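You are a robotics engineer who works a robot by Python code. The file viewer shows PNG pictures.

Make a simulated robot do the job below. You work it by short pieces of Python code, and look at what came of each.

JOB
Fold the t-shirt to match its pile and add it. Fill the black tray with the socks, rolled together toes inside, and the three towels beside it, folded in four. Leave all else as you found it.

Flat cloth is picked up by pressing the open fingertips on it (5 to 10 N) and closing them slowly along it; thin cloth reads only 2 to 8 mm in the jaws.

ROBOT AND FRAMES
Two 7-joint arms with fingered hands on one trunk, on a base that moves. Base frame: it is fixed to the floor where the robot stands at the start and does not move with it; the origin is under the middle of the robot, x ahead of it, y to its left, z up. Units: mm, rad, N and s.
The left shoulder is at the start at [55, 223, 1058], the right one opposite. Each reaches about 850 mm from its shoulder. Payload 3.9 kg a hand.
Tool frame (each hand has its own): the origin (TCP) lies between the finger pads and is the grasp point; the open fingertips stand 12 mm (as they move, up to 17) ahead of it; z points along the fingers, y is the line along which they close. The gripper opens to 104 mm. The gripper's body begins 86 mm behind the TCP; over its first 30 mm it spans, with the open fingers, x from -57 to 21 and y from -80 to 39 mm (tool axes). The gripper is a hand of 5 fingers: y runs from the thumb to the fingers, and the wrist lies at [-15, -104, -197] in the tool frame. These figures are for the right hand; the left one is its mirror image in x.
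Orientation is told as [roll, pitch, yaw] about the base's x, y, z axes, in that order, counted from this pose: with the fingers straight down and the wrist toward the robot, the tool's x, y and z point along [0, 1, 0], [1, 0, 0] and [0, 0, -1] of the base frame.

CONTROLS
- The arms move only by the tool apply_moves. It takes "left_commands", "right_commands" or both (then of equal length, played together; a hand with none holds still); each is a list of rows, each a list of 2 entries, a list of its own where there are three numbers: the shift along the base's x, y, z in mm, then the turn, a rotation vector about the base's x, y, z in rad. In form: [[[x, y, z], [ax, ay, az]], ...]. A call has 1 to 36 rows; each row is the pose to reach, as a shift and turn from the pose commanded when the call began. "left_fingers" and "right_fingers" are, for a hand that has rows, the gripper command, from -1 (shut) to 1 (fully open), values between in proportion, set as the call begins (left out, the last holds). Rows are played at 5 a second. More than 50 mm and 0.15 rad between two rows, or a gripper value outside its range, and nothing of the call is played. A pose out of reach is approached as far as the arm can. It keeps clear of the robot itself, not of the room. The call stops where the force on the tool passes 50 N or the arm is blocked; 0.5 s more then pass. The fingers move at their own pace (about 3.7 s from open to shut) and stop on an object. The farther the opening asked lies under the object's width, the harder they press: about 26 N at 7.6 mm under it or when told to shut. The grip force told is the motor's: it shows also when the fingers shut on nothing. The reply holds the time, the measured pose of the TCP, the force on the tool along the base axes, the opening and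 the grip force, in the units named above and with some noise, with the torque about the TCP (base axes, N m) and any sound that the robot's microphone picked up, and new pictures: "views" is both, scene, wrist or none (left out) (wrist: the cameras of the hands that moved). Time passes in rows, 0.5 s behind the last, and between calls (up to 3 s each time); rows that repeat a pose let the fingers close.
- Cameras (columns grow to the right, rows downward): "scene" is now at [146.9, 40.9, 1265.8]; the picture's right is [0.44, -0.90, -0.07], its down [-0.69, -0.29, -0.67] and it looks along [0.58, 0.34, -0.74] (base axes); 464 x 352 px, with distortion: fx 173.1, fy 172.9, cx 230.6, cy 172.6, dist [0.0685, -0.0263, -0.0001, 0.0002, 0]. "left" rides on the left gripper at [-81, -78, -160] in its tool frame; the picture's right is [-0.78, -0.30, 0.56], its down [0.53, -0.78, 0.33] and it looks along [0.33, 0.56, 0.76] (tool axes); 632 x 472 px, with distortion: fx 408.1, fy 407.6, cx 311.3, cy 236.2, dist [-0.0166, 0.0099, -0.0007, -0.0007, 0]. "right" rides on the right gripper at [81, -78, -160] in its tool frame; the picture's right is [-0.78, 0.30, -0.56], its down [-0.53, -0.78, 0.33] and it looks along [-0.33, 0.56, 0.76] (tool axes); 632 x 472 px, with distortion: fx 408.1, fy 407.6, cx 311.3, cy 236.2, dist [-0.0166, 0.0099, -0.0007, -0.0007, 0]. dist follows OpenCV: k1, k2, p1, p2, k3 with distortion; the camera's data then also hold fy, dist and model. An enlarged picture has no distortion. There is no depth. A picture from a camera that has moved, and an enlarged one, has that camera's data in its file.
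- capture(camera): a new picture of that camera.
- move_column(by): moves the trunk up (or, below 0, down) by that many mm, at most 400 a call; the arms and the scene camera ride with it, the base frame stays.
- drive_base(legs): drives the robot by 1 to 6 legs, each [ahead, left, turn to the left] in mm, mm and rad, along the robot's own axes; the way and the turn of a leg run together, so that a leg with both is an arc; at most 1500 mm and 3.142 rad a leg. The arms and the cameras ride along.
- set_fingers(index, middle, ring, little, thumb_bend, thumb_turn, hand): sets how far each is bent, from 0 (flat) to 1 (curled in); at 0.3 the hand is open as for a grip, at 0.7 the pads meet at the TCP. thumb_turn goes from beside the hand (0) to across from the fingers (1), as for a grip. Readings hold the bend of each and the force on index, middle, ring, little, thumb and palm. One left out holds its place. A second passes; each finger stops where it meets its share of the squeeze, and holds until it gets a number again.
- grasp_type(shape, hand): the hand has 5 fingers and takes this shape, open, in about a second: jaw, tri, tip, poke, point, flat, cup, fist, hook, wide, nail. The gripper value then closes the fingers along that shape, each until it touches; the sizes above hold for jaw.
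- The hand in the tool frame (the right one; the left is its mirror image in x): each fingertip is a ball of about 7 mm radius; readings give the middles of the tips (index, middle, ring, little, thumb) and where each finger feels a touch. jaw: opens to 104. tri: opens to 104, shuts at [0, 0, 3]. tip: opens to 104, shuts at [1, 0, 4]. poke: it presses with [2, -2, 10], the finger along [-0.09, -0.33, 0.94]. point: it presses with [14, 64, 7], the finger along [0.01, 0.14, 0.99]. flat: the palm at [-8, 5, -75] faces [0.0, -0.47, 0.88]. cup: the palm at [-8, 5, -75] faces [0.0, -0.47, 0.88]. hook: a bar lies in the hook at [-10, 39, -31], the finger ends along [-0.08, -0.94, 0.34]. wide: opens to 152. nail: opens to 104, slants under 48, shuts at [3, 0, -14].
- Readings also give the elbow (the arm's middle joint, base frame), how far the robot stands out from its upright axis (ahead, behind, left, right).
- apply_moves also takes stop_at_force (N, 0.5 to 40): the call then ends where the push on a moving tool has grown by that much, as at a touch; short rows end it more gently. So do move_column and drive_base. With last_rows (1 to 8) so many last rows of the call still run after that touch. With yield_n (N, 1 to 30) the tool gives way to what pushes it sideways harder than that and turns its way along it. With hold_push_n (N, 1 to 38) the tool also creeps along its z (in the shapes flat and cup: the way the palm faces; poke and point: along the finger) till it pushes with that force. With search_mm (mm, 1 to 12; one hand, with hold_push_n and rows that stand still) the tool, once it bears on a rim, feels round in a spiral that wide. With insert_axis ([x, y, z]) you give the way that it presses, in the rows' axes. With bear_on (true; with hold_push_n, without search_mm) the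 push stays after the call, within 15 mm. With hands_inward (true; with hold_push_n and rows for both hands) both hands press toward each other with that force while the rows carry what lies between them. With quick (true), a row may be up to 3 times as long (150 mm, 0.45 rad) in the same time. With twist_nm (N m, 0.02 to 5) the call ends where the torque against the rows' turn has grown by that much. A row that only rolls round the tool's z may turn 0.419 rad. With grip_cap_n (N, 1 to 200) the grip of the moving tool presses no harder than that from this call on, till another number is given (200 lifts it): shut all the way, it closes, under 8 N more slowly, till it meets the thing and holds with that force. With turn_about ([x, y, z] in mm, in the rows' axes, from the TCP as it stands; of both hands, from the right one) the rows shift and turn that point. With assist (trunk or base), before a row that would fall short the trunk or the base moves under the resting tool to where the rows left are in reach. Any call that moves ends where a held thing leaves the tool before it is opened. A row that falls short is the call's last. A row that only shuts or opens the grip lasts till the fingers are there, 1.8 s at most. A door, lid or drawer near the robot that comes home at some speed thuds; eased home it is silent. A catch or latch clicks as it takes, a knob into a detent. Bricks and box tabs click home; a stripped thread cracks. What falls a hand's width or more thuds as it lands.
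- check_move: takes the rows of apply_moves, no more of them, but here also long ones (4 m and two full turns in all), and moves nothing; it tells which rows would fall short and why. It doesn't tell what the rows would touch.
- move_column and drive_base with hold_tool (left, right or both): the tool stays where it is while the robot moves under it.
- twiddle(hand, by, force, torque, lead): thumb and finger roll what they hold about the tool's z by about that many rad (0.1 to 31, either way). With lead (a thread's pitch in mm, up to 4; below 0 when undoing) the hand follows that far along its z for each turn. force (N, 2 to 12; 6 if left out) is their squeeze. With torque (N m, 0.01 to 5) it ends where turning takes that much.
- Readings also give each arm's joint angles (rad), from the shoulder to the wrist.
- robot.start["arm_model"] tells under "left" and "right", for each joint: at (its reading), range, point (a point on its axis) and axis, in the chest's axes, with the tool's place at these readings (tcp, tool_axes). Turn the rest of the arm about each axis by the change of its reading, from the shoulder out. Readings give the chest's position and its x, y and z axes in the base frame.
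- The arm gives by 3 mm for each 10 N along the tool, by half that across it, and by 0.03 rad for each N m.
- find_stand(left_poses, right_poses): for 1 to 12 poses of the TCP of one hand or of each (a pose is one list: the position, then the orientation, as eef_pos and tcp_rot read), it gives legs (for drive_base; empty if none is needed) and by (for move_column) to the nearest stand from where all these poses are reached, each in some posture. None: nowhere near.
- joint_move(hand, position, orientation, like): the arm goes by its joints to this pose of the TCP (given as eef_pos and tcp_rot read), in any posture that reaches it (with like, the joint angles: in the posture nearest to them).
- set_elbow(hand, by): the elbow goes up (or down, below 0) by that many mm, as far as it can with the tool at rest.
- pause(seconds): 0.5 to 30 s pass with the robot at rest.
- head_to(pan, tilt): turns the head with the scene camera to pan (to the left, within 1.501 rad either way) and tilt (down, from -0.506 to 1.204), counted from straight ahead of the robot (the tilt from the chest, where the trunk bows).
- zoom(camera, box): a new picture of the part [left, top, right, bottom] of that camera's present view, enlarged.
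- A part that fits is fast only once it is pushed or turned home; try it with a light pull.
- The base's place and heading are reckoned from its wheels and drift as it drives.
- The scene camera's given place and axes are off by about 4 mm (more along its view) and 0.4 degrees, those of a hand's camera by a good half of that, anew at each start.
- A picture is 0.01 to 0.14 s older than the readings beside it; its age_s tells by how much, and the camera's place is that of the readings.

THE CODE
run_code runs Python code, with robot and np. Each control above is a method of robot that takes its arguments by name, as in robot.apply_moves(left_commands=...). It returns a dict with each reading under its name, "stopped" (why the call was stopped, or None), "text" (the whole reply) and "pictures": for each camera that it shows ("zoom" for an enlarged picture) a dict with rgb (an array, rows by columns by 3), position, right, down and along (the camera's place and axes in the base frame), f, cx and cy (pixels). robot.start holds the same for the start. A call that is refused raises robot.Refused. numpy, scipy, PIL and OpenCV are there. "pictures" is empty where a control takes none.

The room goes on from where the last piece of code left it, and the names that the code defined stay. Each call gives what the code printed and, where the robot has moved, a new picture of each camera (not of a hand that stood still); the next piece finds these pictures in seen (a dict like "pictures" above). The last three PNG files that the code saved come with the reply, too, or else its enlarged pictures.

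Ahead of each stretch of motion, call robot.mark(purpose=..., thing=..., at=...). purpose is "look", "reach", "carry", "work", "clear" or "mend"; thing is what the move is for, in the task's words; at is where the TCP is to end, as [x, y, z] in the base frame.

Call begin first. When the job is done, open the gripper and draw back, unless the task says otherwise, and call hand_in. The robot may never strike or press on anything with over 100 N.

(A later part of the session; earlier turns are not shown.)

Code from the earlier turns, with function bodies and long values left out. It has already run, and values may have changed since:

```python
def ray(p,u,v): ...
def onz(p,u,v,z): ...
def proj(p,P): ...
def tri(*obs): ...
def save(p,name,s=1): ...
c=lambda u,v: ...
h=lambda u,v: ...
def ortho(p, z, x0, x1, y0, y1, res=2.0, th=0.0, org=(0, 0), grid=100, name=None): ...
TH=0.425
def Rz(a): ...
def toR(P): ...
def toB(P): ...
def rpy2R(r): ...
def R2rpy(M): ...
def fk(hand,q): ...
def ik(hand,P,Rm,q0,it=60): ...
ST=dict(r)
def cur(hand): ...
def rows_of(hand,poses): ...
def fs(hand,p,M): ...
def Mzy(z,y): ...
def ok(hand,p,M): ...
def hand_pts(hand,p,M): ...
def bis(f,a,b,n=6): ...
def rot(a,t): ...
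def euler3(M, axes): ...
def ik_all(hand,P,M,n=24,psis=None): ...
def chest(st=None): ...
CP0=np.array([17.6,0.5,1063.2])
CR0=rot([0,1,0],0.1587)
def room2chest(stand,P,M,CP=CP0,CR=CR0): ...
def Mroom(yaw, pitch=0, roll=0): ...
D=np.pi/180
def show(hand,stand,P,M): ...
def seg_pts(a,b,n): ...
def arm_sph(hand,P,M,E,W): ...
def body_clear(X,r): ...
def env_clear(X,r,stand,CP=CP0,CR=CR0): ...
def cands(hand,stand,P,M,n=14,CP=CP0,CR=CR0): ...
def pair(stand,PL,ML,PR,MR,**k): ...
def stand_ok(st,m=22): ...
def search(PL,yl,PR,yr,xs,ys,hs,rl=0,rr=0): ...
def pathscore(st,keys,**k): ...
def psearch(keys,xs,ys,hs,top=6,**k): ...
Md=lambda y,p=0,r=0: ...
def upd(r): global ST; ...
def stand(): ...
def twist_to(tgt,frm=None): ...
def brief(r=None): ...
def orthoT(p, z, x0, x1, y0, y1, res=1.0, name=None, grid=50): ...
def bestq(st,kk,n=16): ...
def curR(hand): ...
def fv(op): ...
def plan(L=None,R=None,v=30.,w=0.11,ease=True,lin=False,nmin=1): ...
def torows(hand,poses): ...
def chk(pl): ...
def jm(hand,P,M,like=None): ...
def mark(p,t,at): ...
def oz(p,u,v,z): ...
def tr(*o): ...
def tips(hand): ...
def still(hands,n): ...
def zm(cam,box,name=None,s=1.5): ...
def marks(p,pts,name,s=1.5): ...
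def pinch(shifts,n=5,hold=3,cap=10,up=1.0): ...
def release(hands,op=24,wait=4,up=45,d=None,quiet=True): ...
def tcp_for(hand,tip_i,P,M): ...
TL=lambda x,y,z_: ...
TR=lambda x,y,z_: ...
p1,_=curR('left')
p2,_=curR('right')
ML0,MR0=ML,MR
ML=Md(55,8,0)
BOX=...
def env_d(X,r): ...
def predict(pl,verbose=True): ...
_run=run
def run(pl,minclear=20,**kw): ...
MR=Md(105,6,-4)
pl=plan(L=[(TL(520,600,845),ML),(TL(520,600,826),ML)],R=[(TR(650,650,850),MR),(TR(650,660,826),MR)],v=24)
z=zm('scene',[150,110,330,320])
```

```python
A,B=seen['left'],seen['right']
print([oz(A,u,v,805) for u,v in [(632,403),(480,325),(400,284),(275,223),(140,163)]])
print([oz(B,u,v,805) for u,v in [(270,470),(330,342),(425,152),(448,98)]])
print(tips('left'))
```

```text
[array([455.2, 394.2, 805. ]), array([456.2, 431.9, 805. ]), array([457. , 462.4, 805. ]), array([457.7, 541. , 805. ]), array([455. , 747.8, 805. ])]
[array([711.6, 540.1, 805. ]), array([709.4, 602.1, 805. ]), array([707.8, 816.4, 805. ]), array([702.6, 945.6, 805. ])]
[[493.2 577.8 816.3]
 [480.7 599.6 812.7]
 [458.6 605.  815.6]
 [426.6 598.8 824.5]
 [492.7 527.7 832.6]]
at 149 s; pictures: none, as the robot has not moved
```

```python
p1,_=curR('left');p2,_=curR('right');ML0=ML
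ML=Md(68,8,0)
mark('mend','t-shirt side folds',TL(478,700,810))
r=run(plan(L=[(p1+[5,10,25],ML0),(TL(518,695,838),ML),(TL(520,700,820),ML)],R=[(p2+[-2,3,14],MR),(TR(652,680,826),MR),(TR(650,685,819),MR)],v=22),quiet=True)
r=run(plan(L=[(TL(520,700,810.3),ML)],R=[(TR(650,685,809.8),MR)],v=4))
r=run(plan(L=[(TL(482,700,810.3),ML)],R=[(TR(670,685,809.8),MR)],v=5))
z=zm('scene',[150,110,330,320])
orthoT(z,806,380,780,270,1030,res=0.8,name='c.png');
```

```text
["left joints allow a turn about the tool's z of: [3.491, -2.269]", "right joints allow a turn about the tool's z of: [2.269, -3.491]", 'stops so far: 2, the hardest at 82 N']
L [492.4 601.6 776.4] ypr [68.  8.  0.] F [0.2 0.5 0.4] open 95.8 grip 0.1 ff [0.0, 0.0, 0.0, 0.1, 0.0, 0.0] q [ 1.42  0.62 -1.52  1.92  0.6  -1.11  1.12] elb [142. 389. 976.]
R [679.7 627.8 804.4] ypr [105.   6.  -4.] F [ 0.1 -0.5  1.6] open 0.0 grip 0.1 ff [0.0, 0.0, 0.0, 0.0, 0.0, 0.0] q [ 1.62  0.78 -1.66  1.91  0.75 -1.07  1.08] elb [ 976.  361. 1032.]
stand 535 69 89.6 chest z 1065.5 t 152.7
["left joints allow a turn about the tool's z of: [3.491, -2.269]", "right joints allow a turn about the tool's z of: [2.269, -3.491]", 'stops so far: 2, the hardest at 82 N']
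L [453.3 601.2 776.3] ypr [68.  8.  0.] F [0.9 0.6 1.7] open 95.8 grip 0.0 ff [0.0, 0.0, 0.0, 0.0, 0.0, 0.0] q [ 1.42  0.73 -1.53  1.96  0.62 -1.04  1.07] elb [111. 369. 983.]
R [699.5 627.9 803.5] ypr [106.   6.  -4.] F [-1.6  0.6  1.6] open 95.8 grip 0.0 ff [0.0, 0.0, 0.0, 0.0, 0.0, 0.0] q [ 1.61  0.83 -1.66  1.92  0.76 -1.03  1.03] elb [ 989.  349. 1032.]
stand 535 70 89.6 chest z 1065.7 t 155.5
at 156 s; pictures: scene, right, left, c.png
```

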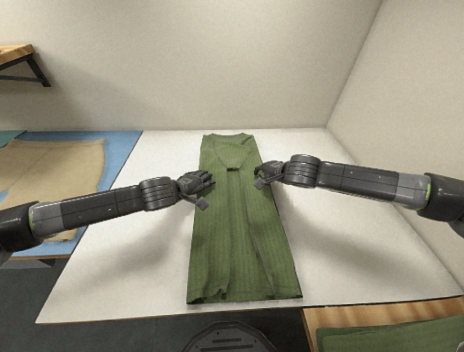

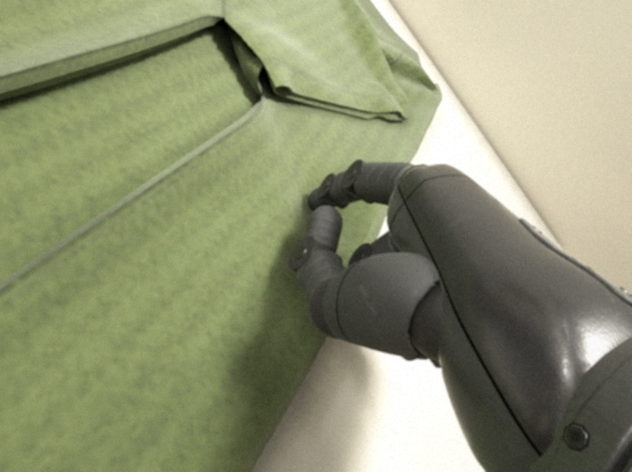

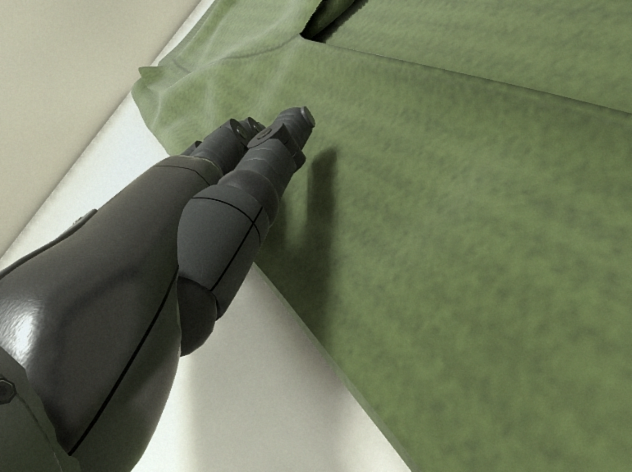

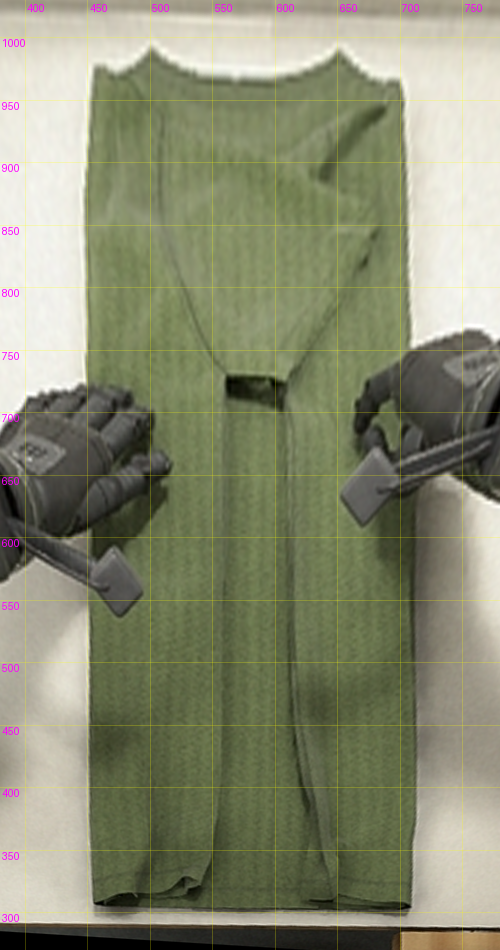

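```python
def nat(hand,st,P,M,psi=1.55):
    p,m=room2chest(st,P,M); s=[x for x in ik_all(hand,p,m,psis=[psi]) if x[1][5]<0 and abs(x[1][2])<2.4 and x[1][0]>0]
    if not s: return None
    _,q,mg,E,W=s[0];X,r=arm_sph(hand,p,m,E,W)
    Xr=(X@CR0.T+CP0)@Rz(st[2]).T+np.array([st[0],st[1],0]);sel=list(range(1,14))+[16]
    e=env_d(Xr[sel],r[sel]);k=min(e,key=e.get)
    return dict(mg=round(mg,2),q4=round(q[3],2),body=round(body_clear(X,r)),env=(k,round(e[k])),E=Xr[5].round().tolist())
for st in [(490,0,90*D),(490,-40,90*D),(470,-20,85*D),(500,-20,95*D)]:
    print(st[:2],nat('left',st,[478,316,815],Md(0)),nat('right',st,[688,316,815],Md(180)),sep='\n   ')
for st in [(490,170,90*D),(490,190,90*D)]:
    print(st[:2],nat('left',st,[478,935,830],Md(25,0,22)),nat('right',st,[688,935,830],Md(155,0,-22)),sep='\n   ')
```

```text
(490, 0)
   {'mg': np.float64(1.02), 'q4': np.float64(2.29), 'body': 74, 'env': ('table', 124), 'E': [71.0, 314.0, 1010.0]}
   {'mg': np.float64(1.01), 'q4': np.float64(2.32), 'body': 130, 'env': ('wallX', -14), 'E': [1030.0, 145.0, 1036.0]}
(490, -40)
   {'mg': np.float64(1.03), 'q4': np.float64(2.15), 'body': 113, 'env': ('table', 124), 'E': [75.0, 278.0, 1013.0]}
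   {'mg': np.float64(0.97), 'q4': np.float64(2.18), 'body': 158, 'env': ('wallX', -5), 'E': [1021.0, 133.0, 1036.0]}
(470, -20)
   {'mg': np.float64(1.02), 'q4': np.float64(2.27), 'body': 86, 'env': ('table', 124), 'E': [71.0, 324.0, 1012.0]}
   {'mg': np.float64(0.94), 'q4': np.float64(2.17), 'body': 159, 'env': ('wallX', 7), 'E': [1009.0, 120.0, 1034.0]}
(500, -20)
   {'mg': np.float64(1.02), 'q4': np.float64(2.16), 'body': 101, 'env': ('table', 124), 'E': [76.0, 274.0, 1010.0]}
   {'mg': np.float64(1.02), 'q4': np.float64(2.32), 'body': 136, 'env': ('wallX', -17), 'E': [1033.0, 149.0, 1039.0]}
(490, 170)
   {'mg': np.float64(0.35), 'q4': np.float64(0.36), 'body': 56, 'env': ('wallY', 111), 'E': [306.0, 552.0, 1035.0]}
   {'mg': np.float64(0.77), 'q4': np.float64(0.62), 'body': 102, 'env': ('wallY', 111), 'E': [813.0, 539.0, 1036.0]}
(490, 190)
   {'mg': np.float64(0.49), 'q4': np.float64(0.68), 'body': 70, 'env': ('wallY', 111), 'E': [259.0, 574.0, 1032.0]}
   {'mg': np.float64(0.87), 'q4': np.float64(0.83), 'body': 114, 'env': ('wallY', 111), 'E': [845.0, 547.0, 1036.0]}
at 156 s; pictures: none, as the robot has not moved
```

```python
p1,M1=curR('left');p2,M2=curR('right')
mark('clear','t-shirt',p1+[0,0,110])
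r=run(plan(L=[(p1+[0,0,110],M1)],R=[(p2+[0,0,90],M2)],v=30),quiet=True)
mark('reach','t-shirt hem',[478,322,860])
upd(robot.grasp_type(shape='jaw',hand='left'));upd(robot.grasp_type(shape='jaw',hand='right'))
r=upd(robot.drive_base(legs=[twist_to((448,-10,85*D))]));brief(r)
pl=plan(L=[([440,420,895],Md(35)),([476,325,865],Md(0,1))],R=[([690,430,895],Md(140)),([690,325,865],Md(180,1))],v=30)
predict(pl)
r=run(pl,lf=36,rf=36,grip_cap_n=14)
```

```text
['stops so far: 2, the hardest at 82 N']
L [410.2 527.5 885.3] ypr [63.  8.  0.] F [ 0.2  0.1 -0.4] open 98.0 grip 0.1 ff [0.0, 0.1, 0.0, 0.0, 0.0, 0.0] q [ 1.64  0.74 -1.43  2.02  0.91 -1.19  0.99] elb [  48.  333. 1038.]
R [658.4 534.1 892.3] ypr [101.   6.  -4.] F [-0.4 -0.1 -0.3] open 94.3 grip 0.0 ff [0.0, 0.1, 0.1, 0.1, 0.0, 0.0] q [ 1.79  0.84 -1.58  1.94  1.   -1.15  0.93] elb [ 926.  232. 1074.]
stand 448 -16 85.0 chest z 1064.3 t 161.9
pred left {} elbow end [  67.  344. 1031.] q [ 1.61  0.69 -1.44  2.25  1.48 -1.01  0.09]
pred right {'wallX': (28, 14)} elbow end [ 995.  109. 1053.] q [ 1.68  1.27 -1.51  2.14  2.07 -1.15 -0.9 ]
["left joints allow a turn about the tool's z of: [3.316, -2.443]", "right joints allow a turn about the tool's z of: [1.047, -2.793]", 'stops so far: 2, the hardest at 82 N']
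L [476.5 324.8 865.3] ypr [ 0.  1. -0.] F [0.1 0.3 0. ] open 37.7 grip 0.1 ff [0.0, 0.1, 0.0, 0.0, 0.1, 0.0] q [ 1.6   0.68 -1.42  2.25  1.48 -1.03  0.1 ] elb [  67.  344. 1026.]
R [690.5 324.2 865.3] ypr [180.   1.   0.] F [-0.2  0.1 -0.1] open 35.1 grip 0.0 ff [0.0, 0.0, 0.1, 0.0, 0.0, 0.1] q [ 1.66  1.28 -1.47  2.13  2.08 -1.16 -0.91] elb [ 992.  106. 1051.]
stand 448 -16 85.0 chest z 1063.6 t 166.4
at 166 s; pictures: scene, right, left
```

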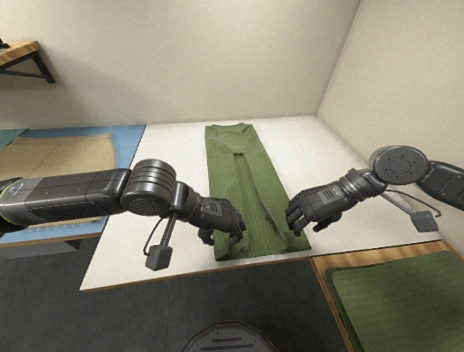

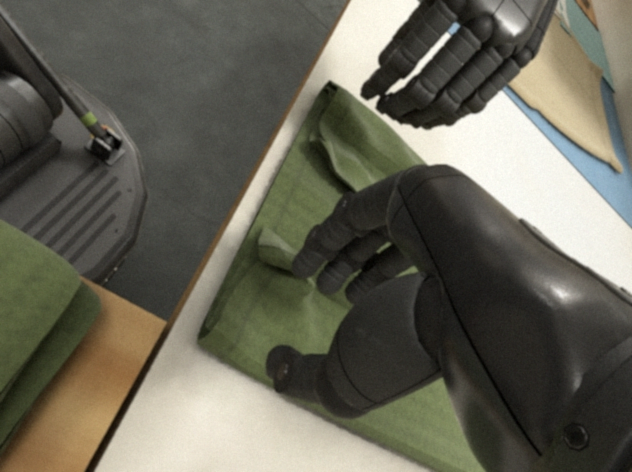

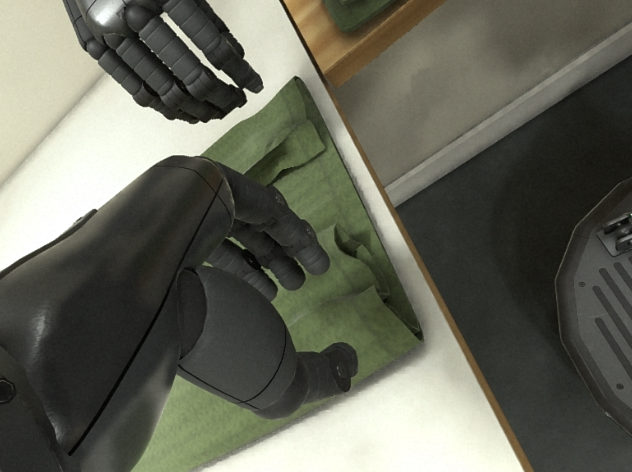

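```python
A,B,S=seen['left'],seen['right'],seen['scene']
print('Lc',oz(A,423,341,805),oz(B,331,81,805),tr((A,423,341),(B,331,82)),'Rc',oz(B,198,341,805),oz(A,298,77,805),tr((B,198,341),(A,298,77)))
print('flapL',oz(A,375,286,812),oz(A,335,226,814),'flapR',oz(B,262,228,812))
print('edge',oz(A,397,208,801),oz(A,528,471,801),oz(B,168,322,801))
z=zm('scene',[190,110,290,185]);orthoT(z,805,400,760,680,1030,res=0.8,name='c.png');
```

```text
Lc [460.6 302.8 805. ] [447.2 306.3 805. ] (array([458.8, 303. , 811.6]), [1.8, 1.8]) Rc [707.4 300.1 805. ] [717.9 301.7 805. ] (array([709.1, 299.4, 810.8]), [0.8, 0.8])
flapL [499.8 312.9 812. ] [551.1 320.8 814. ] flapR [628.1 303.8 812. ]
edge [544.6 281.5 801. ] [390.7 286.4 801. ] [704.6 281.9 801. ]
at 166 s; pictures: c.png
```

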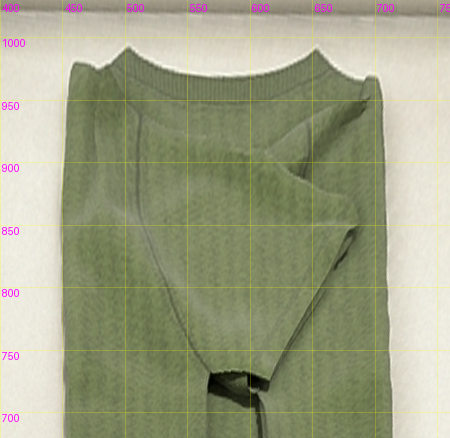

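```python
mark('reach','t-shirt hem',[482,320,815])
r=run(plan(L=[([482,320,819],Md(0,1))],R=[([686,316,819],Md(180,1))],v=10),lf=30,rf=30,hold=4,hold_push_n=5,quiet=True)
print(tips('left')[[0,4]],tips('right')[[0,4]])
mark('work','t-shirt hem',[494,400,915])
r=pinch({'left':12,'right':12},n=6,hold=3,cap=14)
if not r['stopped']:
    r=run(plan(L=[([493,340,860],Md(0,1)),([492,400,915],Md(5,1,5))],R=[([675,336,860],Md(180,1)),([676,396,915],Md(175,1,-5))],v=20))
```

```text
[[504.  314.2 811.5]
 [458.7 320.1 811.8]] [[663.3 310.9 810.7]
 [708.8 316.9 810.7]]
["left joints allow a turn about the tool's z of: [3.316, -2.443]", "right joints allow a turn about the tool's z of: [0.873, -2.967]", 'stops so far: 2, the hardest at 82 N']
L [494.6 319.8 816. ] ypr [-0.  1.  0.] F [-0.9  1.3  5.6] open 0.0 grip 13.7 ff [0.0, 0.1, 0.0, 0.0, 0.0, 0.1] q [ 1.49  0.62 -1.49  2.22  1.31 -0.98  0.12] elb [ 84. 347. 994.]
R [673.5 316.7 816. ] ypr [-180.    1.   -0.] F [0.9 0.6 5.7] open 0.0 grip 13.9 ff [0.0, 0.1, 0.0, 0.0, 0.0, 0.0] q [ 1.54  1.25 -1.51  2.17  1.95 -1.04 -0.9 ] elb [ 990.  113. 1036.]
stand 448 -16 85.0 chest z 1063.6 t 171.7
["left joints allow a turn about the tool's z of: [3.142, -3.142]", "right joints allow a turn about the tool's z of: [3.142, -2.618]", 'stops so far: 2, the hardest at 82 N']
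L [491.8 400.1 913.7] ypr [5. 1. 5.] F [ 0.2  0.1 -0.1] open 0.0 grip 14.6 ff [0.0, 0.0, 0.0, 0.0, 0.0, 0.1] q [ 1.69  0.6  -1.35  2.04  1.52 -1.1   0.04] elb [  87.  356. 1053.]
R [676.3 396.  913.2] ypr [175.   1.  -5.] F [-0.6 -0.2 -0.1] open 0.0 grip 14.3 ff [0.1, 0.1, 0.0, 0.0, 0.0, 0.0] q [ 1.73  1.12 -1.4   1.97  2.03 -1.18 -0.79] elb [ 975.  155. 1062.]
stand 448 -16 85.0 chest z 1064.5 t 174.6
at 175 s; pictures: scene, right, left
```

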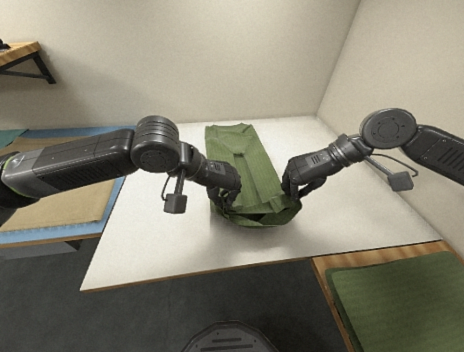

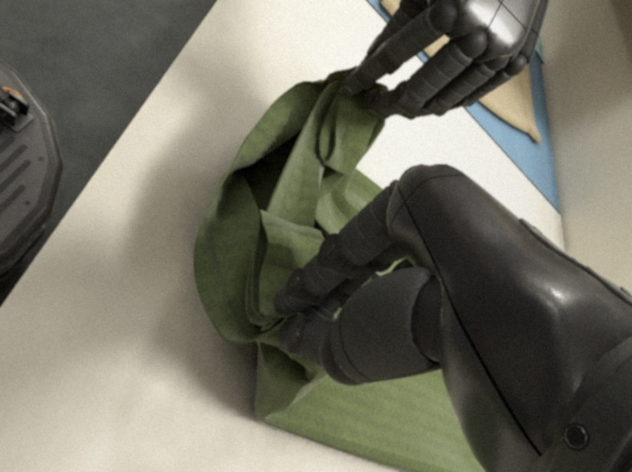

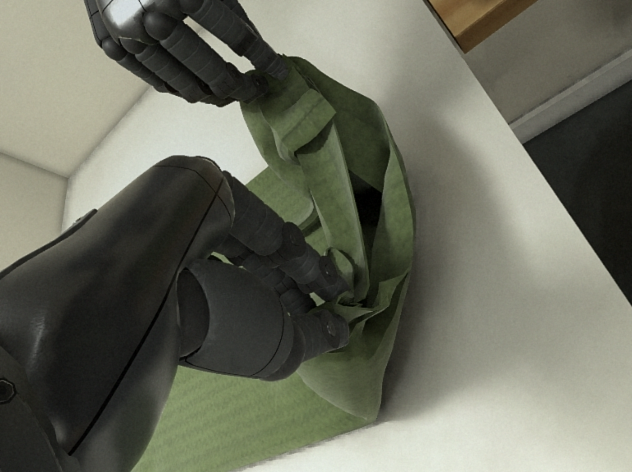

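```python
zm('left',[220,30,460,440],'a.png',1.6);zm('scene',[195,165,315,240],'b.png',2);
```

```text
at 177 s; pictures: a.png, b.png
```

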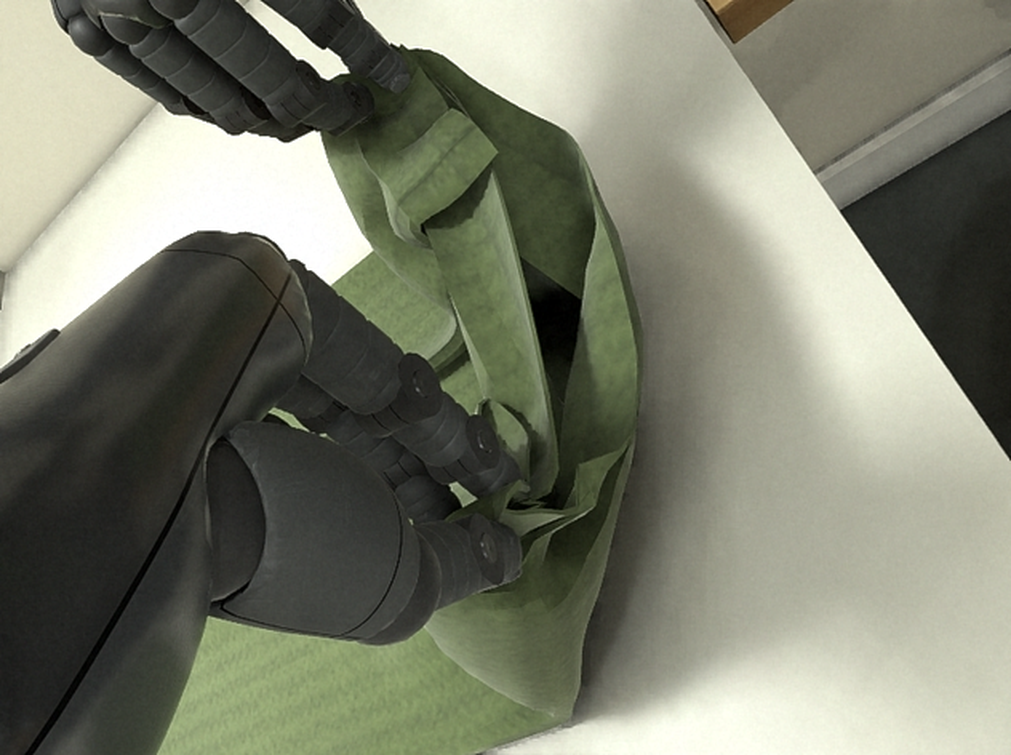

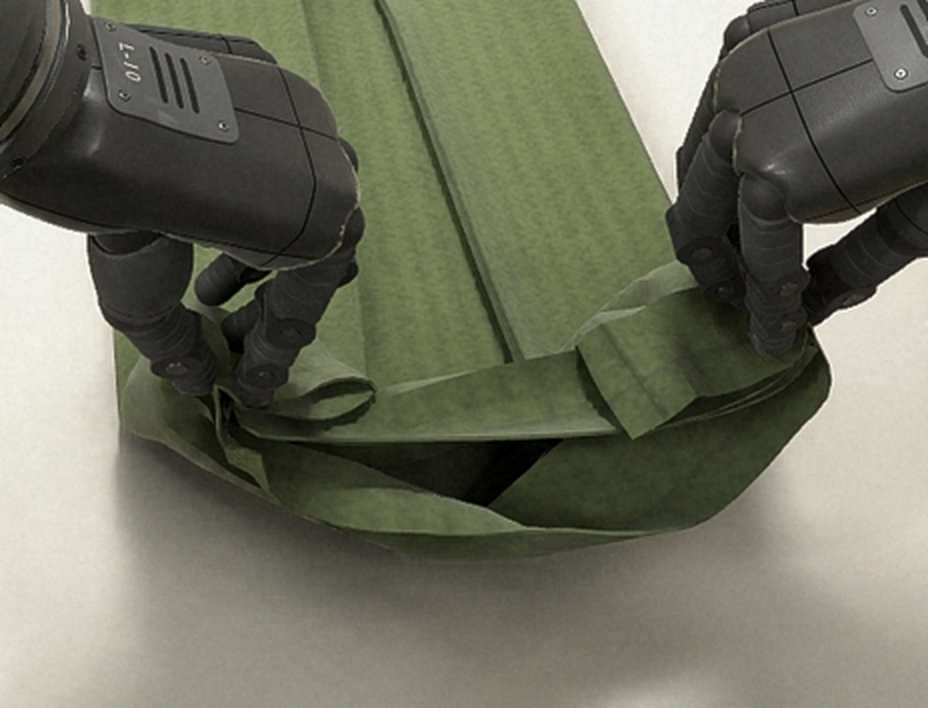

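```python
mark('work','t-shirt hem',[485,900,850])
r=run(plan(L=[([487,530,965],Md(10,1,12))],R=[([680,528,965],Md(170,1,-12))],v=24),quiet=True)
r=upd(robot.drive_base(legs=[twist_to((446,192,85*D))]));brief(r)
pl=plan(L=[([484,820,935],Md(15,0,16)),([484,895,858],Md(22,0,20))],R=[([678,818,935],Md(165,0,-16)),([678,893,858],Md(158,0,-20))],v=20)
r=run(pl)
z=zm('scene',[130,110,330,270],'a.png',2);orthoT(z,812,400,780,580,1030,res=0.8,name='c.png');
```

```text
['stops so far: 2, the hardest at 82 N']
L [486.1 739.6 964.6] ypr [10.  1. 12.] F [ 0.2  0.2 -0.4] open 0.0 grip 13.8 ff [0.1, 0.0, 0.0, 0.2, 0.1, 0.1] q [ 1.76  0.51 -1.31  1.64  1.55 -1.16 -0.23] elb [ 116.  578. 1076.]
R [678.9 737.  964.7] ypr [170.   1. -12.] F [-0.6 -0.1 -0.4] open 0.0 grip 14.1 ff [0.1, 0.0, 0.0, 0.0, 0.1, 0.0] q [ 1.8   0.85 -1.37  1.53  1.96 -1.23 -0.88] elb [ 928.  437. 1081.]
stand 444 197 84.7 chest z 1065.3 t 182.4
["left joints allow a turn about the tool's z of: [0.698, -2.269]", "right joints allow a turn about the tool's z of: [2.967, -0.524]", 'stops so far: 2, the hardest at 82 N']
L [484.5 895.6 857.4] ypr [22.  0. 20.] F [0.2 0.4 0.4] open 0.0 grip 14.1 ff [0.1, 0.0, 0.0, 0.0, 0.1, 0.1] q [ 1.63  0.28 -1.41  1.08  1.32 -0.92 -0.4 ] elb [ 187.  595. 1031.]
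R [678.  893.3 857.9] ypr [158.  -0. -20.] F [-1.2 -0.2  0.3] open 0.0 grip 14.0 ff [0.0, 0.0, 0.0, 0.0, 0.0, 0.1] q [ 1.64  0.5  -1.41  0.96  1.76 -0.96 -1.04] elb [ 842.  511. 1038.]
stand 444 197 84.7 chest z 1065.4 t 185.5
at 186 s; pictures: scene, right, left, a.png, c.png
```

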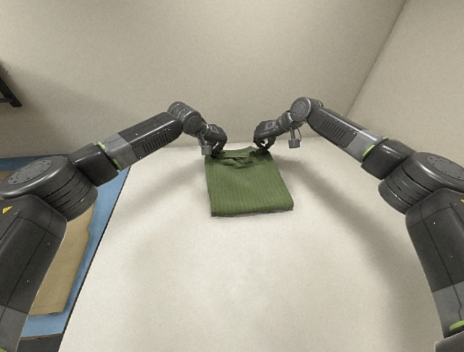

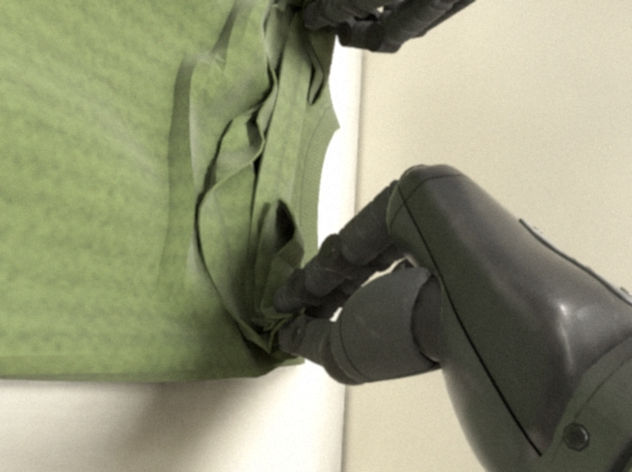

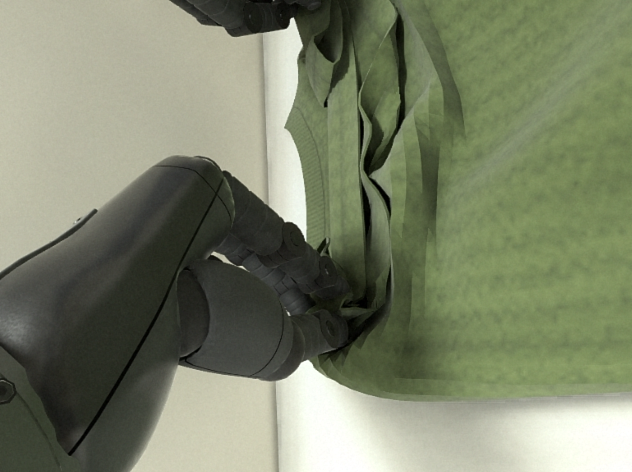

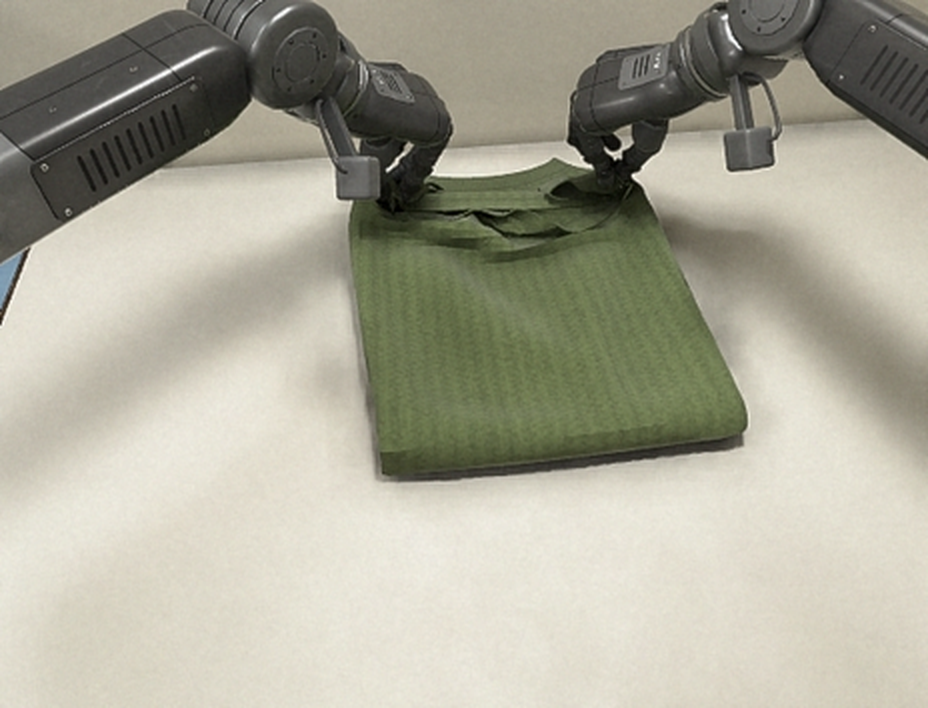

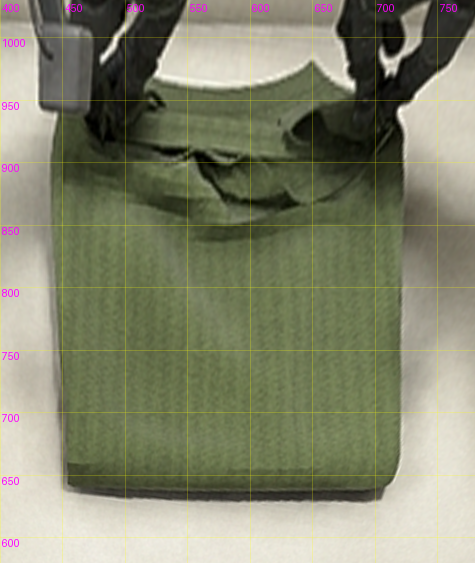

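```python
mark('work','t-shirt hem',[480,925,832])
r=run(plan(L=[([480,924,832],Md(18,0,14))],R=[([682,921,832],Md(162,0,-14))],v=10),quiet=True)
mark('clear','t-shirt hem',[470,915,900])
r=release(['left','right'],op=34,wait=5,up=70,d={'left':[-12,-12,0],'right':[12,-12,0]},quiet=False)
ZS=zm('scene',[185,125,305,225],'a.png',2)
ZL=zm('left',[270,0,632,400],'b.png',1.5)
```

```text
["left joints allow a turn about the tool's z of: [0.349, -2.269]", "right joints allow a turn about the tool's z of: [2.793, 0.0]", 'stops so far: 2, the hardest at 82 N']
L [467.4 911.4 902.6] ypr [18. -0. 14.] F [0.3 0.3 0.2] open 34.0 grip 0.1 ff [0.0, 0.0, 0.0, 0.0, 0.1, 0.1] q [ 1.7   0.22 -1.31  0.83  1.57 -1.08 -0.7 ] elb [ 206.  598. 1054.]
R [692.9 906.5 902.8] ypr [162.  -0. -14.] F [-0.3  0.7 -0.2] open 34.8 grip 0.2 ff [0.0, 0.1, 0.0, 0.0, 0.0, 0.1] q [ 1.73  0.32 -1.32  0.53  1.87 -1.25 -1.3 ] elb [ 790.  537. 1066.]
stand 444 197 84.7 chest z 1065.2 t 191.0
at 191 s; pictures: scene, right, left, a.png, b.png
```

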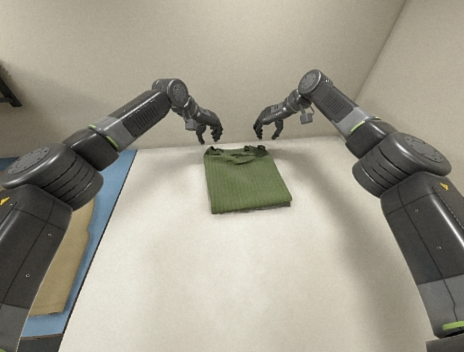

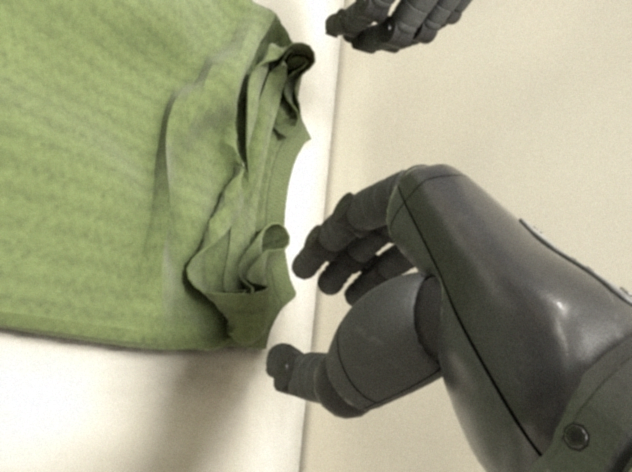

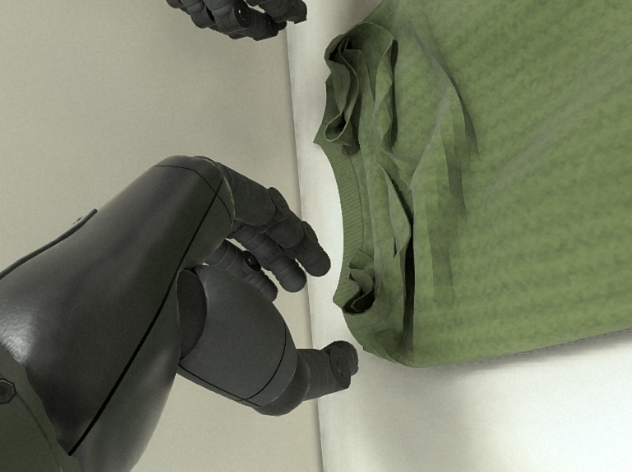

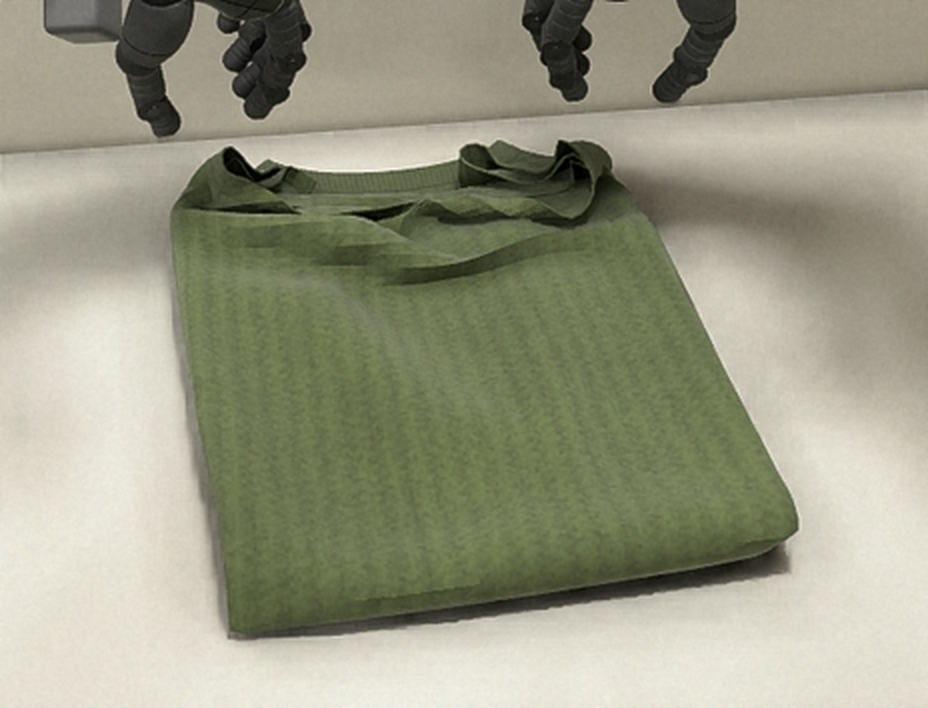

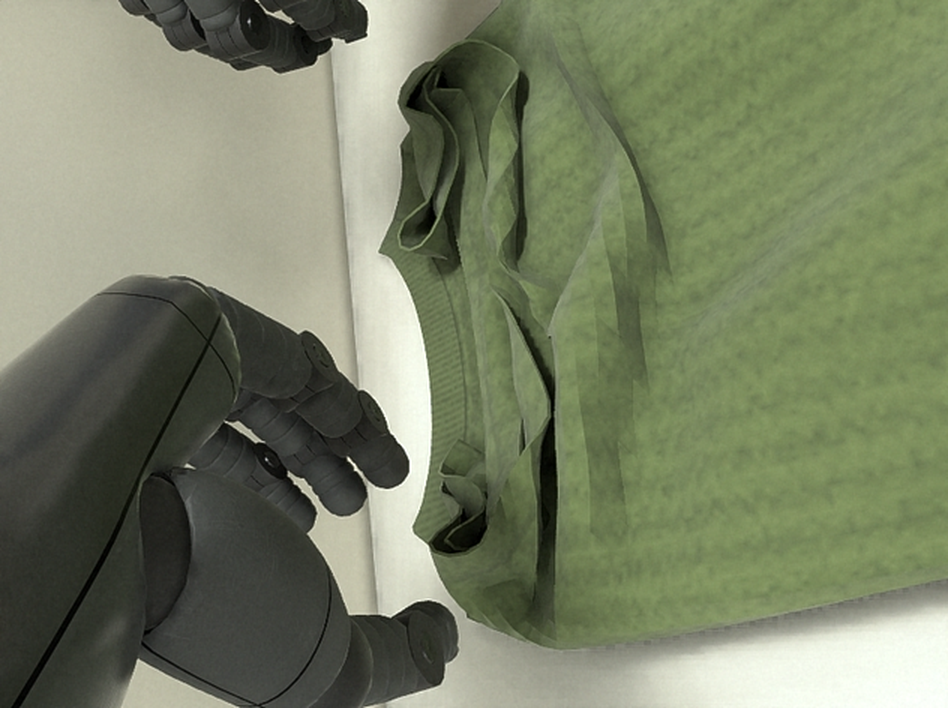

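```python
mark('reach','folded t-shirt',[482,660,870])
pl=plan(L=[([470,780,915],Md(50,4,6)),([482,655,872],Md(76,6,0))],R=[([695,780,915],Md(130,4,-6)),([686,655,872],Md(104,6,0))],v=30)
predict(pl)
r=run(pl,lf=26,rf=26)
A,B,S=seen['left'],seen['right'],seen['scene']
```

```text
pred left {} elbow end [ 138.  588. 1042.] q [ 1.67  0.44 -1.51  2.16  0.79 -1.6   1.52]
pred right {'wallX': (45, 11)} elbow end [ 978.  363. 1055.] q [ 1.71  1.13 -1.55  2.25  0.99 -1.07  0.92]
["left joints allow a turn about the tool's z of: [4.189, -1.571]", "right joints allow a turn about the tool's z of: [2.094, -3.665]", 'stops so far: 2, the hardest at 82 N']
L [481.8 654.6 871.1] ypr [76.  6.  0.] F [-0.   0.2  0.4] open 25.2 grip 0.0 ff [0.0, 0.1, 0.1, 0.1, 0.1, 0.0] q [ 1.65  0.44 -1.5   2.15  0.78 -1.61  1.51] elb [ 137.  584. 1039.]
R [686.4 655.3 871.5] ypr [104.   6.   0.] F [-0.2 -0.   0. ] open 26.6 grip 0.1 ff [0.0, 0.1, 0.1, 0.0, 0.0, 0.1] q [ 1.68  1.13 -1.53  2.24  0.98 -1.07  0.92] elb [ 976.  359. 1054.]
stand 444 197 84.7 chest z 1065.9 t 194.7
at 195 s; pictures: scene, right, left
```

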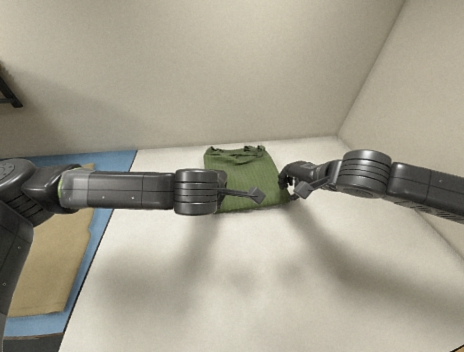

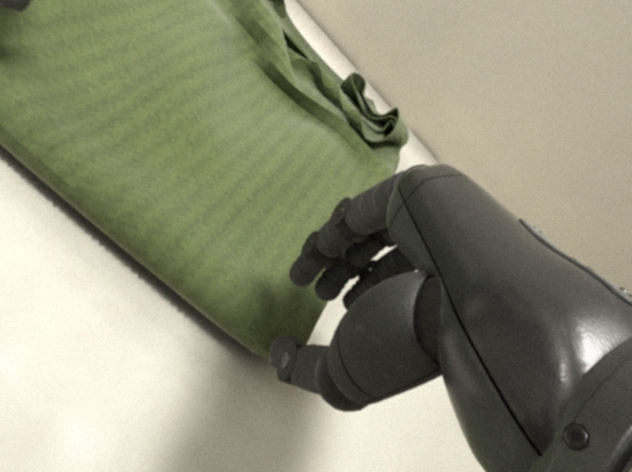

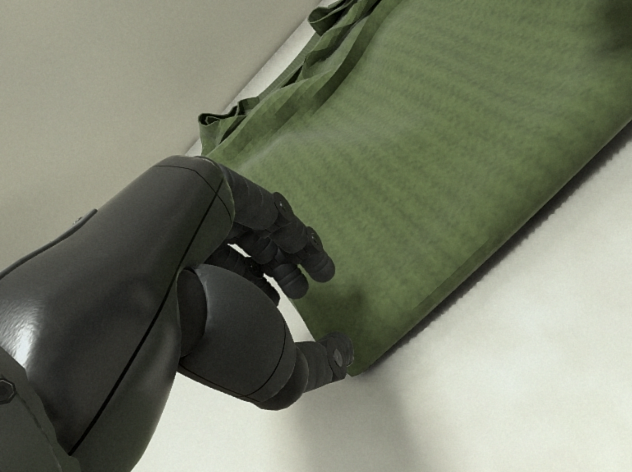

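```python
for zz_ in [812,818]:
    print(zz_,[oz(A,u,v,zz_) for u,v in [(360,375),(450,297),(632,121),(312,332)]],[oz(B,u,v,zz_) for u,v in [(262,357),(130,253),(0,143),(315,330)]])
print(tr((A,630,123),(ZS,(690)/2,560/2)), [oz(ZS,u/2,v/2,810) for u,v in [(232,632),(520,596),(790,540)]])
print(tr((A,199,115),(ZS,230/2,148/2)))
for st in [(500,120,135*D),(480,130,130*D),(470,125,140*D)]:
  print(st,stand_ok(st))
  for (PL,PR,yw,pt,zz_) in [((520,470),(520,678),180,-10,1170),((400,470),(400,678),180,0,1000),((230,470),(230,678),180,20,835)]:
    print('  ',nat('left',st,[*PL,zz_],Md(yw-14,pt)),nat('right',st,[*PR,zz_],Md(yw+14,pt)),sep='\n      ')
```

```text
812 [array([442.4, 969.8, 812. ]), array([478.8, 892.5, 812. ]), array([537.7, 782.3, 812. ]), array([ 479.3, 1013.3,  812. ])] [array([707.1, 961.3, 812. ]), array([664.4, 855.9, 812. ]), array([632.3, 783.9, 812. ]), array([ 679.7, 1012.3,  812. ])]
818 [array([442.1, 964.7, 818. ]), array([477.5, 889.4, 818. ]), array([534.8, 782.2, 818. ]), array([ 478. , 1007.1,  818. ])] [array([707.7, 956.2, 818. ]), array([666.2, 853.7, 818. ]), array([634.9, 783.6, 818. ]), array([ 681. , 1005.9,  818. ])]
(array([706. , 793.5, 577.1]), [52.2, 52.2]) [array([455.6, 650.7, 810. ]), array([582.7, 651.4, 810. ]), array([712.9, 663.9, 810. ])]
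(array([469.2, 798. , 993.6]), [30.4, 30.4])
(500, 120, 2.356194490192345) False
  
      None
      {'mg': np.float64(0.32), 'q4': np.float64(1.39), 'body': 172, 'env': ('pile', 227), 'E': [785.0, 528.0, 1248.0]}
  
      None
      {'mg': np.float64(0.33), 'q4': np.float64(1.73), 'body': 190, 'env': ('table', 212), 'E': [771.0, 596.0, 1146.0]}
  
      None
      {'mg': np.float64(0.67), 'q4': np.float64(1.54), 'body': 170, 'env': ('table', 111), 'E': [673.0, 641.0, 1023.0]}
(480, 130, 2.2689280275926285) False
  
      None
      None
  
      None
      {'mg': np.float64(0.52), 'q4': np.float64(1.73), 'body': 186, 'env': ('table', 211), 'E': [769.0, 595.0, 1144.0]}
  
      None
      {'mg': np.float64(0.68), 'q4': np.float64(1.55), 'body': 162, 'env': ('table', 111), 'E': [673.0, 639.0, 1020.0]}
(470, 125, 2.443460952792061) False
  
      None
      {'mg': np.float64(0.27), 'q4': np.float64(1.46), 'body': 168, 'env': ('table', 233), 'E': [769.0, 507.0, 1253.0]}
  
      None
      {'mg': np.float64(0.55), 'q4': np.float64(1.83), 'body': 196, 'env': ('table', 213), 'E': [764.0, 580.0, 1154.0]}
  
      None
      {'mg': np.float64(0.67), 'q4': np.float64(1.7), 'body': 190, 'env': ('table', 111), 'E': [674.0, 644.0, 1028.0]}
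at 195 s; pictures: none, as the robot has not moved
```

```python
A,B,S=seen['left'],seen['right'],seen['scene']
for zz_ in [812]:
    print(zz_,[oz(A,u,v,zz_) for u,v in [(360,375),(450,297),(632,121),(312,332)]],[oz(B,u,v,zz_) for u,v in [(262,357),(130,253),(0,143),(315,330)]])
print(tr((A,199,115),(ZS,230/2,148/2)))
def maxY(x,h_):
    y=220
    while not stand_ok((x,y,h_*D)) and y>-100: y-=5
    return y
def env_clear(X,r,stand_,CP=CP0,CR=CR0):
    Xr=(X@CR.T+CP)@Rz(stand_[2]).T+np.array([stand_[0],stand_[1],0]);sel=list(range(1,14))+[16]
    return min(env_d(Xr[sel],r[sel]).values())
res=[]
for h_ in [130,145,160]:
  for x in [420,460]:
    y=maxY(x,h_)
    for xf in [190,240]:
      for yn in [335,400]:
        for yl in [140,155]:
            b=pair((x,y,h_*D),[xf,yn,832],Md(yl),[xf,yn+208,832],Md(190),n=10)
            if b[1] is not None: res.append((round(b[0]),x,y,h_,xf,yn,yl,round(b[1][1],1),round(b[2][1],1)))
for x in sorted(res,reverse=True)[:12]: print(x)
```

```text
812 [array([462.1, 647.6, 812. ]), array([529.1, 646.6, 812. ]), array([653.7, 651.6, 812. ]), array([449.3, 691.5, 812. ])] [array([699.9, 655.5, 812. ]), array([607.3, 649.3, 812. ]), array([526.9, 647. , 812. ]), array([720.8, 694.8, 812. ])]
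(array([476.4, 935.1, 857.9]), [0.7, 0.7])
(72, 460, 150, 130, 190, 400, 140, np.float64(2.0), np.float64(1.6))
(60, 420, 140, 145, 190, 400, 140, np.float64(2.0), np.float64(1.6))
(59, 420, 150, 130, 190, 400, 140, np.float64(2.0), np.float64(1.6))
(58, 460, 135, 160, 190, 400, 140, np.float64(1.6), np.float64(1.6))
(54, 460, 135, 160, 190, 335, 140, np.float64(2.0), np.float64(1.6))
(53, 460, 150, 130, 240, 400, 140, np.float64(2.0), np.float64(1.6))
(42, 460, 150, 130, 240, 400, 155, np.float64(2.4), np.float64(1.6))
(42, 460, 150, 130, 190, 400, 155, np.float64(2.4), np.float64(1.6))
(42, 460, 135, 160, 190, 335, 155, np.float64(2.0), np.float64(1.6))
(42, 420, 150, 130, 190, 400, 155, np.float64(2.4), np.float64(1.6))
(42, 420, 140, 145, 190, 400, 155, np.float64(2.0), np.float64(1.6))
(39, 420, 135, 160, 190, 400, 140, np.float64(1.6), np.float64(1.6))
at 195 s; pictures: none, as the robot has not moved
```

```python
mark('reach','folded t-shirt',[583,860,850])
upd(robot.grasp_type(shape='wide',hand='left'));upd(robot.grasp_type(shape='wide',hand='right'))
print(ST['left_fingertips'],ST['right_fingertips'])
C0=np.array([583,815,0.])
def pose_at(a,off,yaw,z_,tr_,pitch=0):
    return (C0+np.array(tr_)*a/90+Rz(a*D)@np.array([off[0],off[1],0])+[0,0,z_],Md(yaw+a,pitch))
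for yr,offr in [(180,(0,-115)),(150,(0,-95)),(135,(10,-85))]:
  print(yr)
  for a in [0,45,90]:
    l=pose_at(a,(0,50),0,805,(0,-150,0));r_=pose_at(a,offr,yr,805,(0,-150,0))
    b=pair(stand(),*l,*r_,n=14)
    print('  ',a,round(b[0]),None if b[1] is None else (round(b[1][1],1),round(b[2][1],1)),nat('left',stand(),*l),nat('right',stand(),*r_),sep=' | ')
```

```text
[[-6.2, 83.1, -13.4], [11.2, 82.9, -13.0], [28.3, 83.0, -16.3], [45.0, 77.8, -37.4], [0.1, -82.7, -14.3]] [[6.5, 80.0, -12.2], [-10.5, 81.5, -11.7], [-26.9, 79.1, -13.6], [-44.9, 71.0, -30.2], [-1.3, -79.7, -11.3]]
180
   | 0 | -999 | None | None | {'mg': np.float64(0.88), 'q4': np.float64(1.51), 'body': 135, 'env': ('table', 114), 'E': [882.0, 483.0, 1022.0]}
   | 45 | 63 | (np.float64(1.5), np.float64(1.8)) | {'mg': np.float64(0.69), 'q4': np.float64(1.44), 'body': 91, 'env': ('table', 114), 'E': [184.0, 595.0, 1013.0]} | {'mg': np.float64(0.38), 'q4': np.float64(1.35), 'body': 135, 'env': ('table', 114), 'E': [882.0, 483.0, 1025.0]}
   | 90 | 53 | (np.float64(1.8), np.float64(2.1)) | {'mg': np.float64(0.31), 'q4': np.float64(1.85), 'body': 80, 'env': ('table', 114), 'E': [217.0, 596.0, 999.0]} | None
150
   | 0 | -999 | None | None | {'mg': np.float64(1.02), 'q4': np.float64(1.68), 'body': 142, 'env': ('table', 114), 'E': [897.0, 469.0, 1020.0]}
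   | 45 | 57 | (np.float64(1.5), np.float64(1.8)) | {'mg': np.float64(0.69), 'q4': np.float64(1.44), 'body': 91, 'env': ('table', 114), 'E': [184.0, 595.0, 1013.0]} | {'mg': np.float64(0.71), 'q4': np.float64(1.49), 'body': 147, 'env': ('wallX', 107), 'E': [909.0, 459.0, 1026.0]}
   | 90 | 57 | (np.float64(1.8), np.float64(2.1)) | {'mg': np.float64(0.31), 'q4': np.float64(1.85), 'body': 80, 'env': ('table', 114), 'E': [217.0, 596.0, 999.0]} | {'mg': np.float64(0.21), 'q4': np.float64(1.25), 'body': 127, 'env': ('table', 114), 'E': [863.0, 498.0, 1024.0]}
135
   | 0 | -999 | None | None | {'mg': np.float64(1.02), 'q4': np.float64(1.74), 'body': 144, 'env': ('wallX', 114), 'E': [902.0, 464.0, 1020.0]}
   | 45 | 51 | (np.float64(1.5), np.float64(1.8)) | {'mg': np.float64(0.69), 'q4': np.float64(1.44), 'body': 91, 'env': ('table', 114), 'E': [184.0, 595.0, 1013.0]} | {'mg': np.float64(0.82), 'q4': np.float64(1.54), 'body': 151, 'env': ('wallX', 97), 'E': [919.0, 448.0, 1026.0]}
   | 90 | 51 | (np.float64(1.8), np.float64(1.8)) | {'mg': np.float64(0.31), 'q4': np.float64(1.85), 'body': 80, 'env': ('table', 114), 'E': [217.0, 596.0, 999.0]} | {'mg': np.float64(0.35), 'q4': np.float64(1.26), 'body': 131, 'env': ('table', 114), 'E': [872.0, 492.0, 1025.0]}
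at 197 s; pictures: scene, right, left
```

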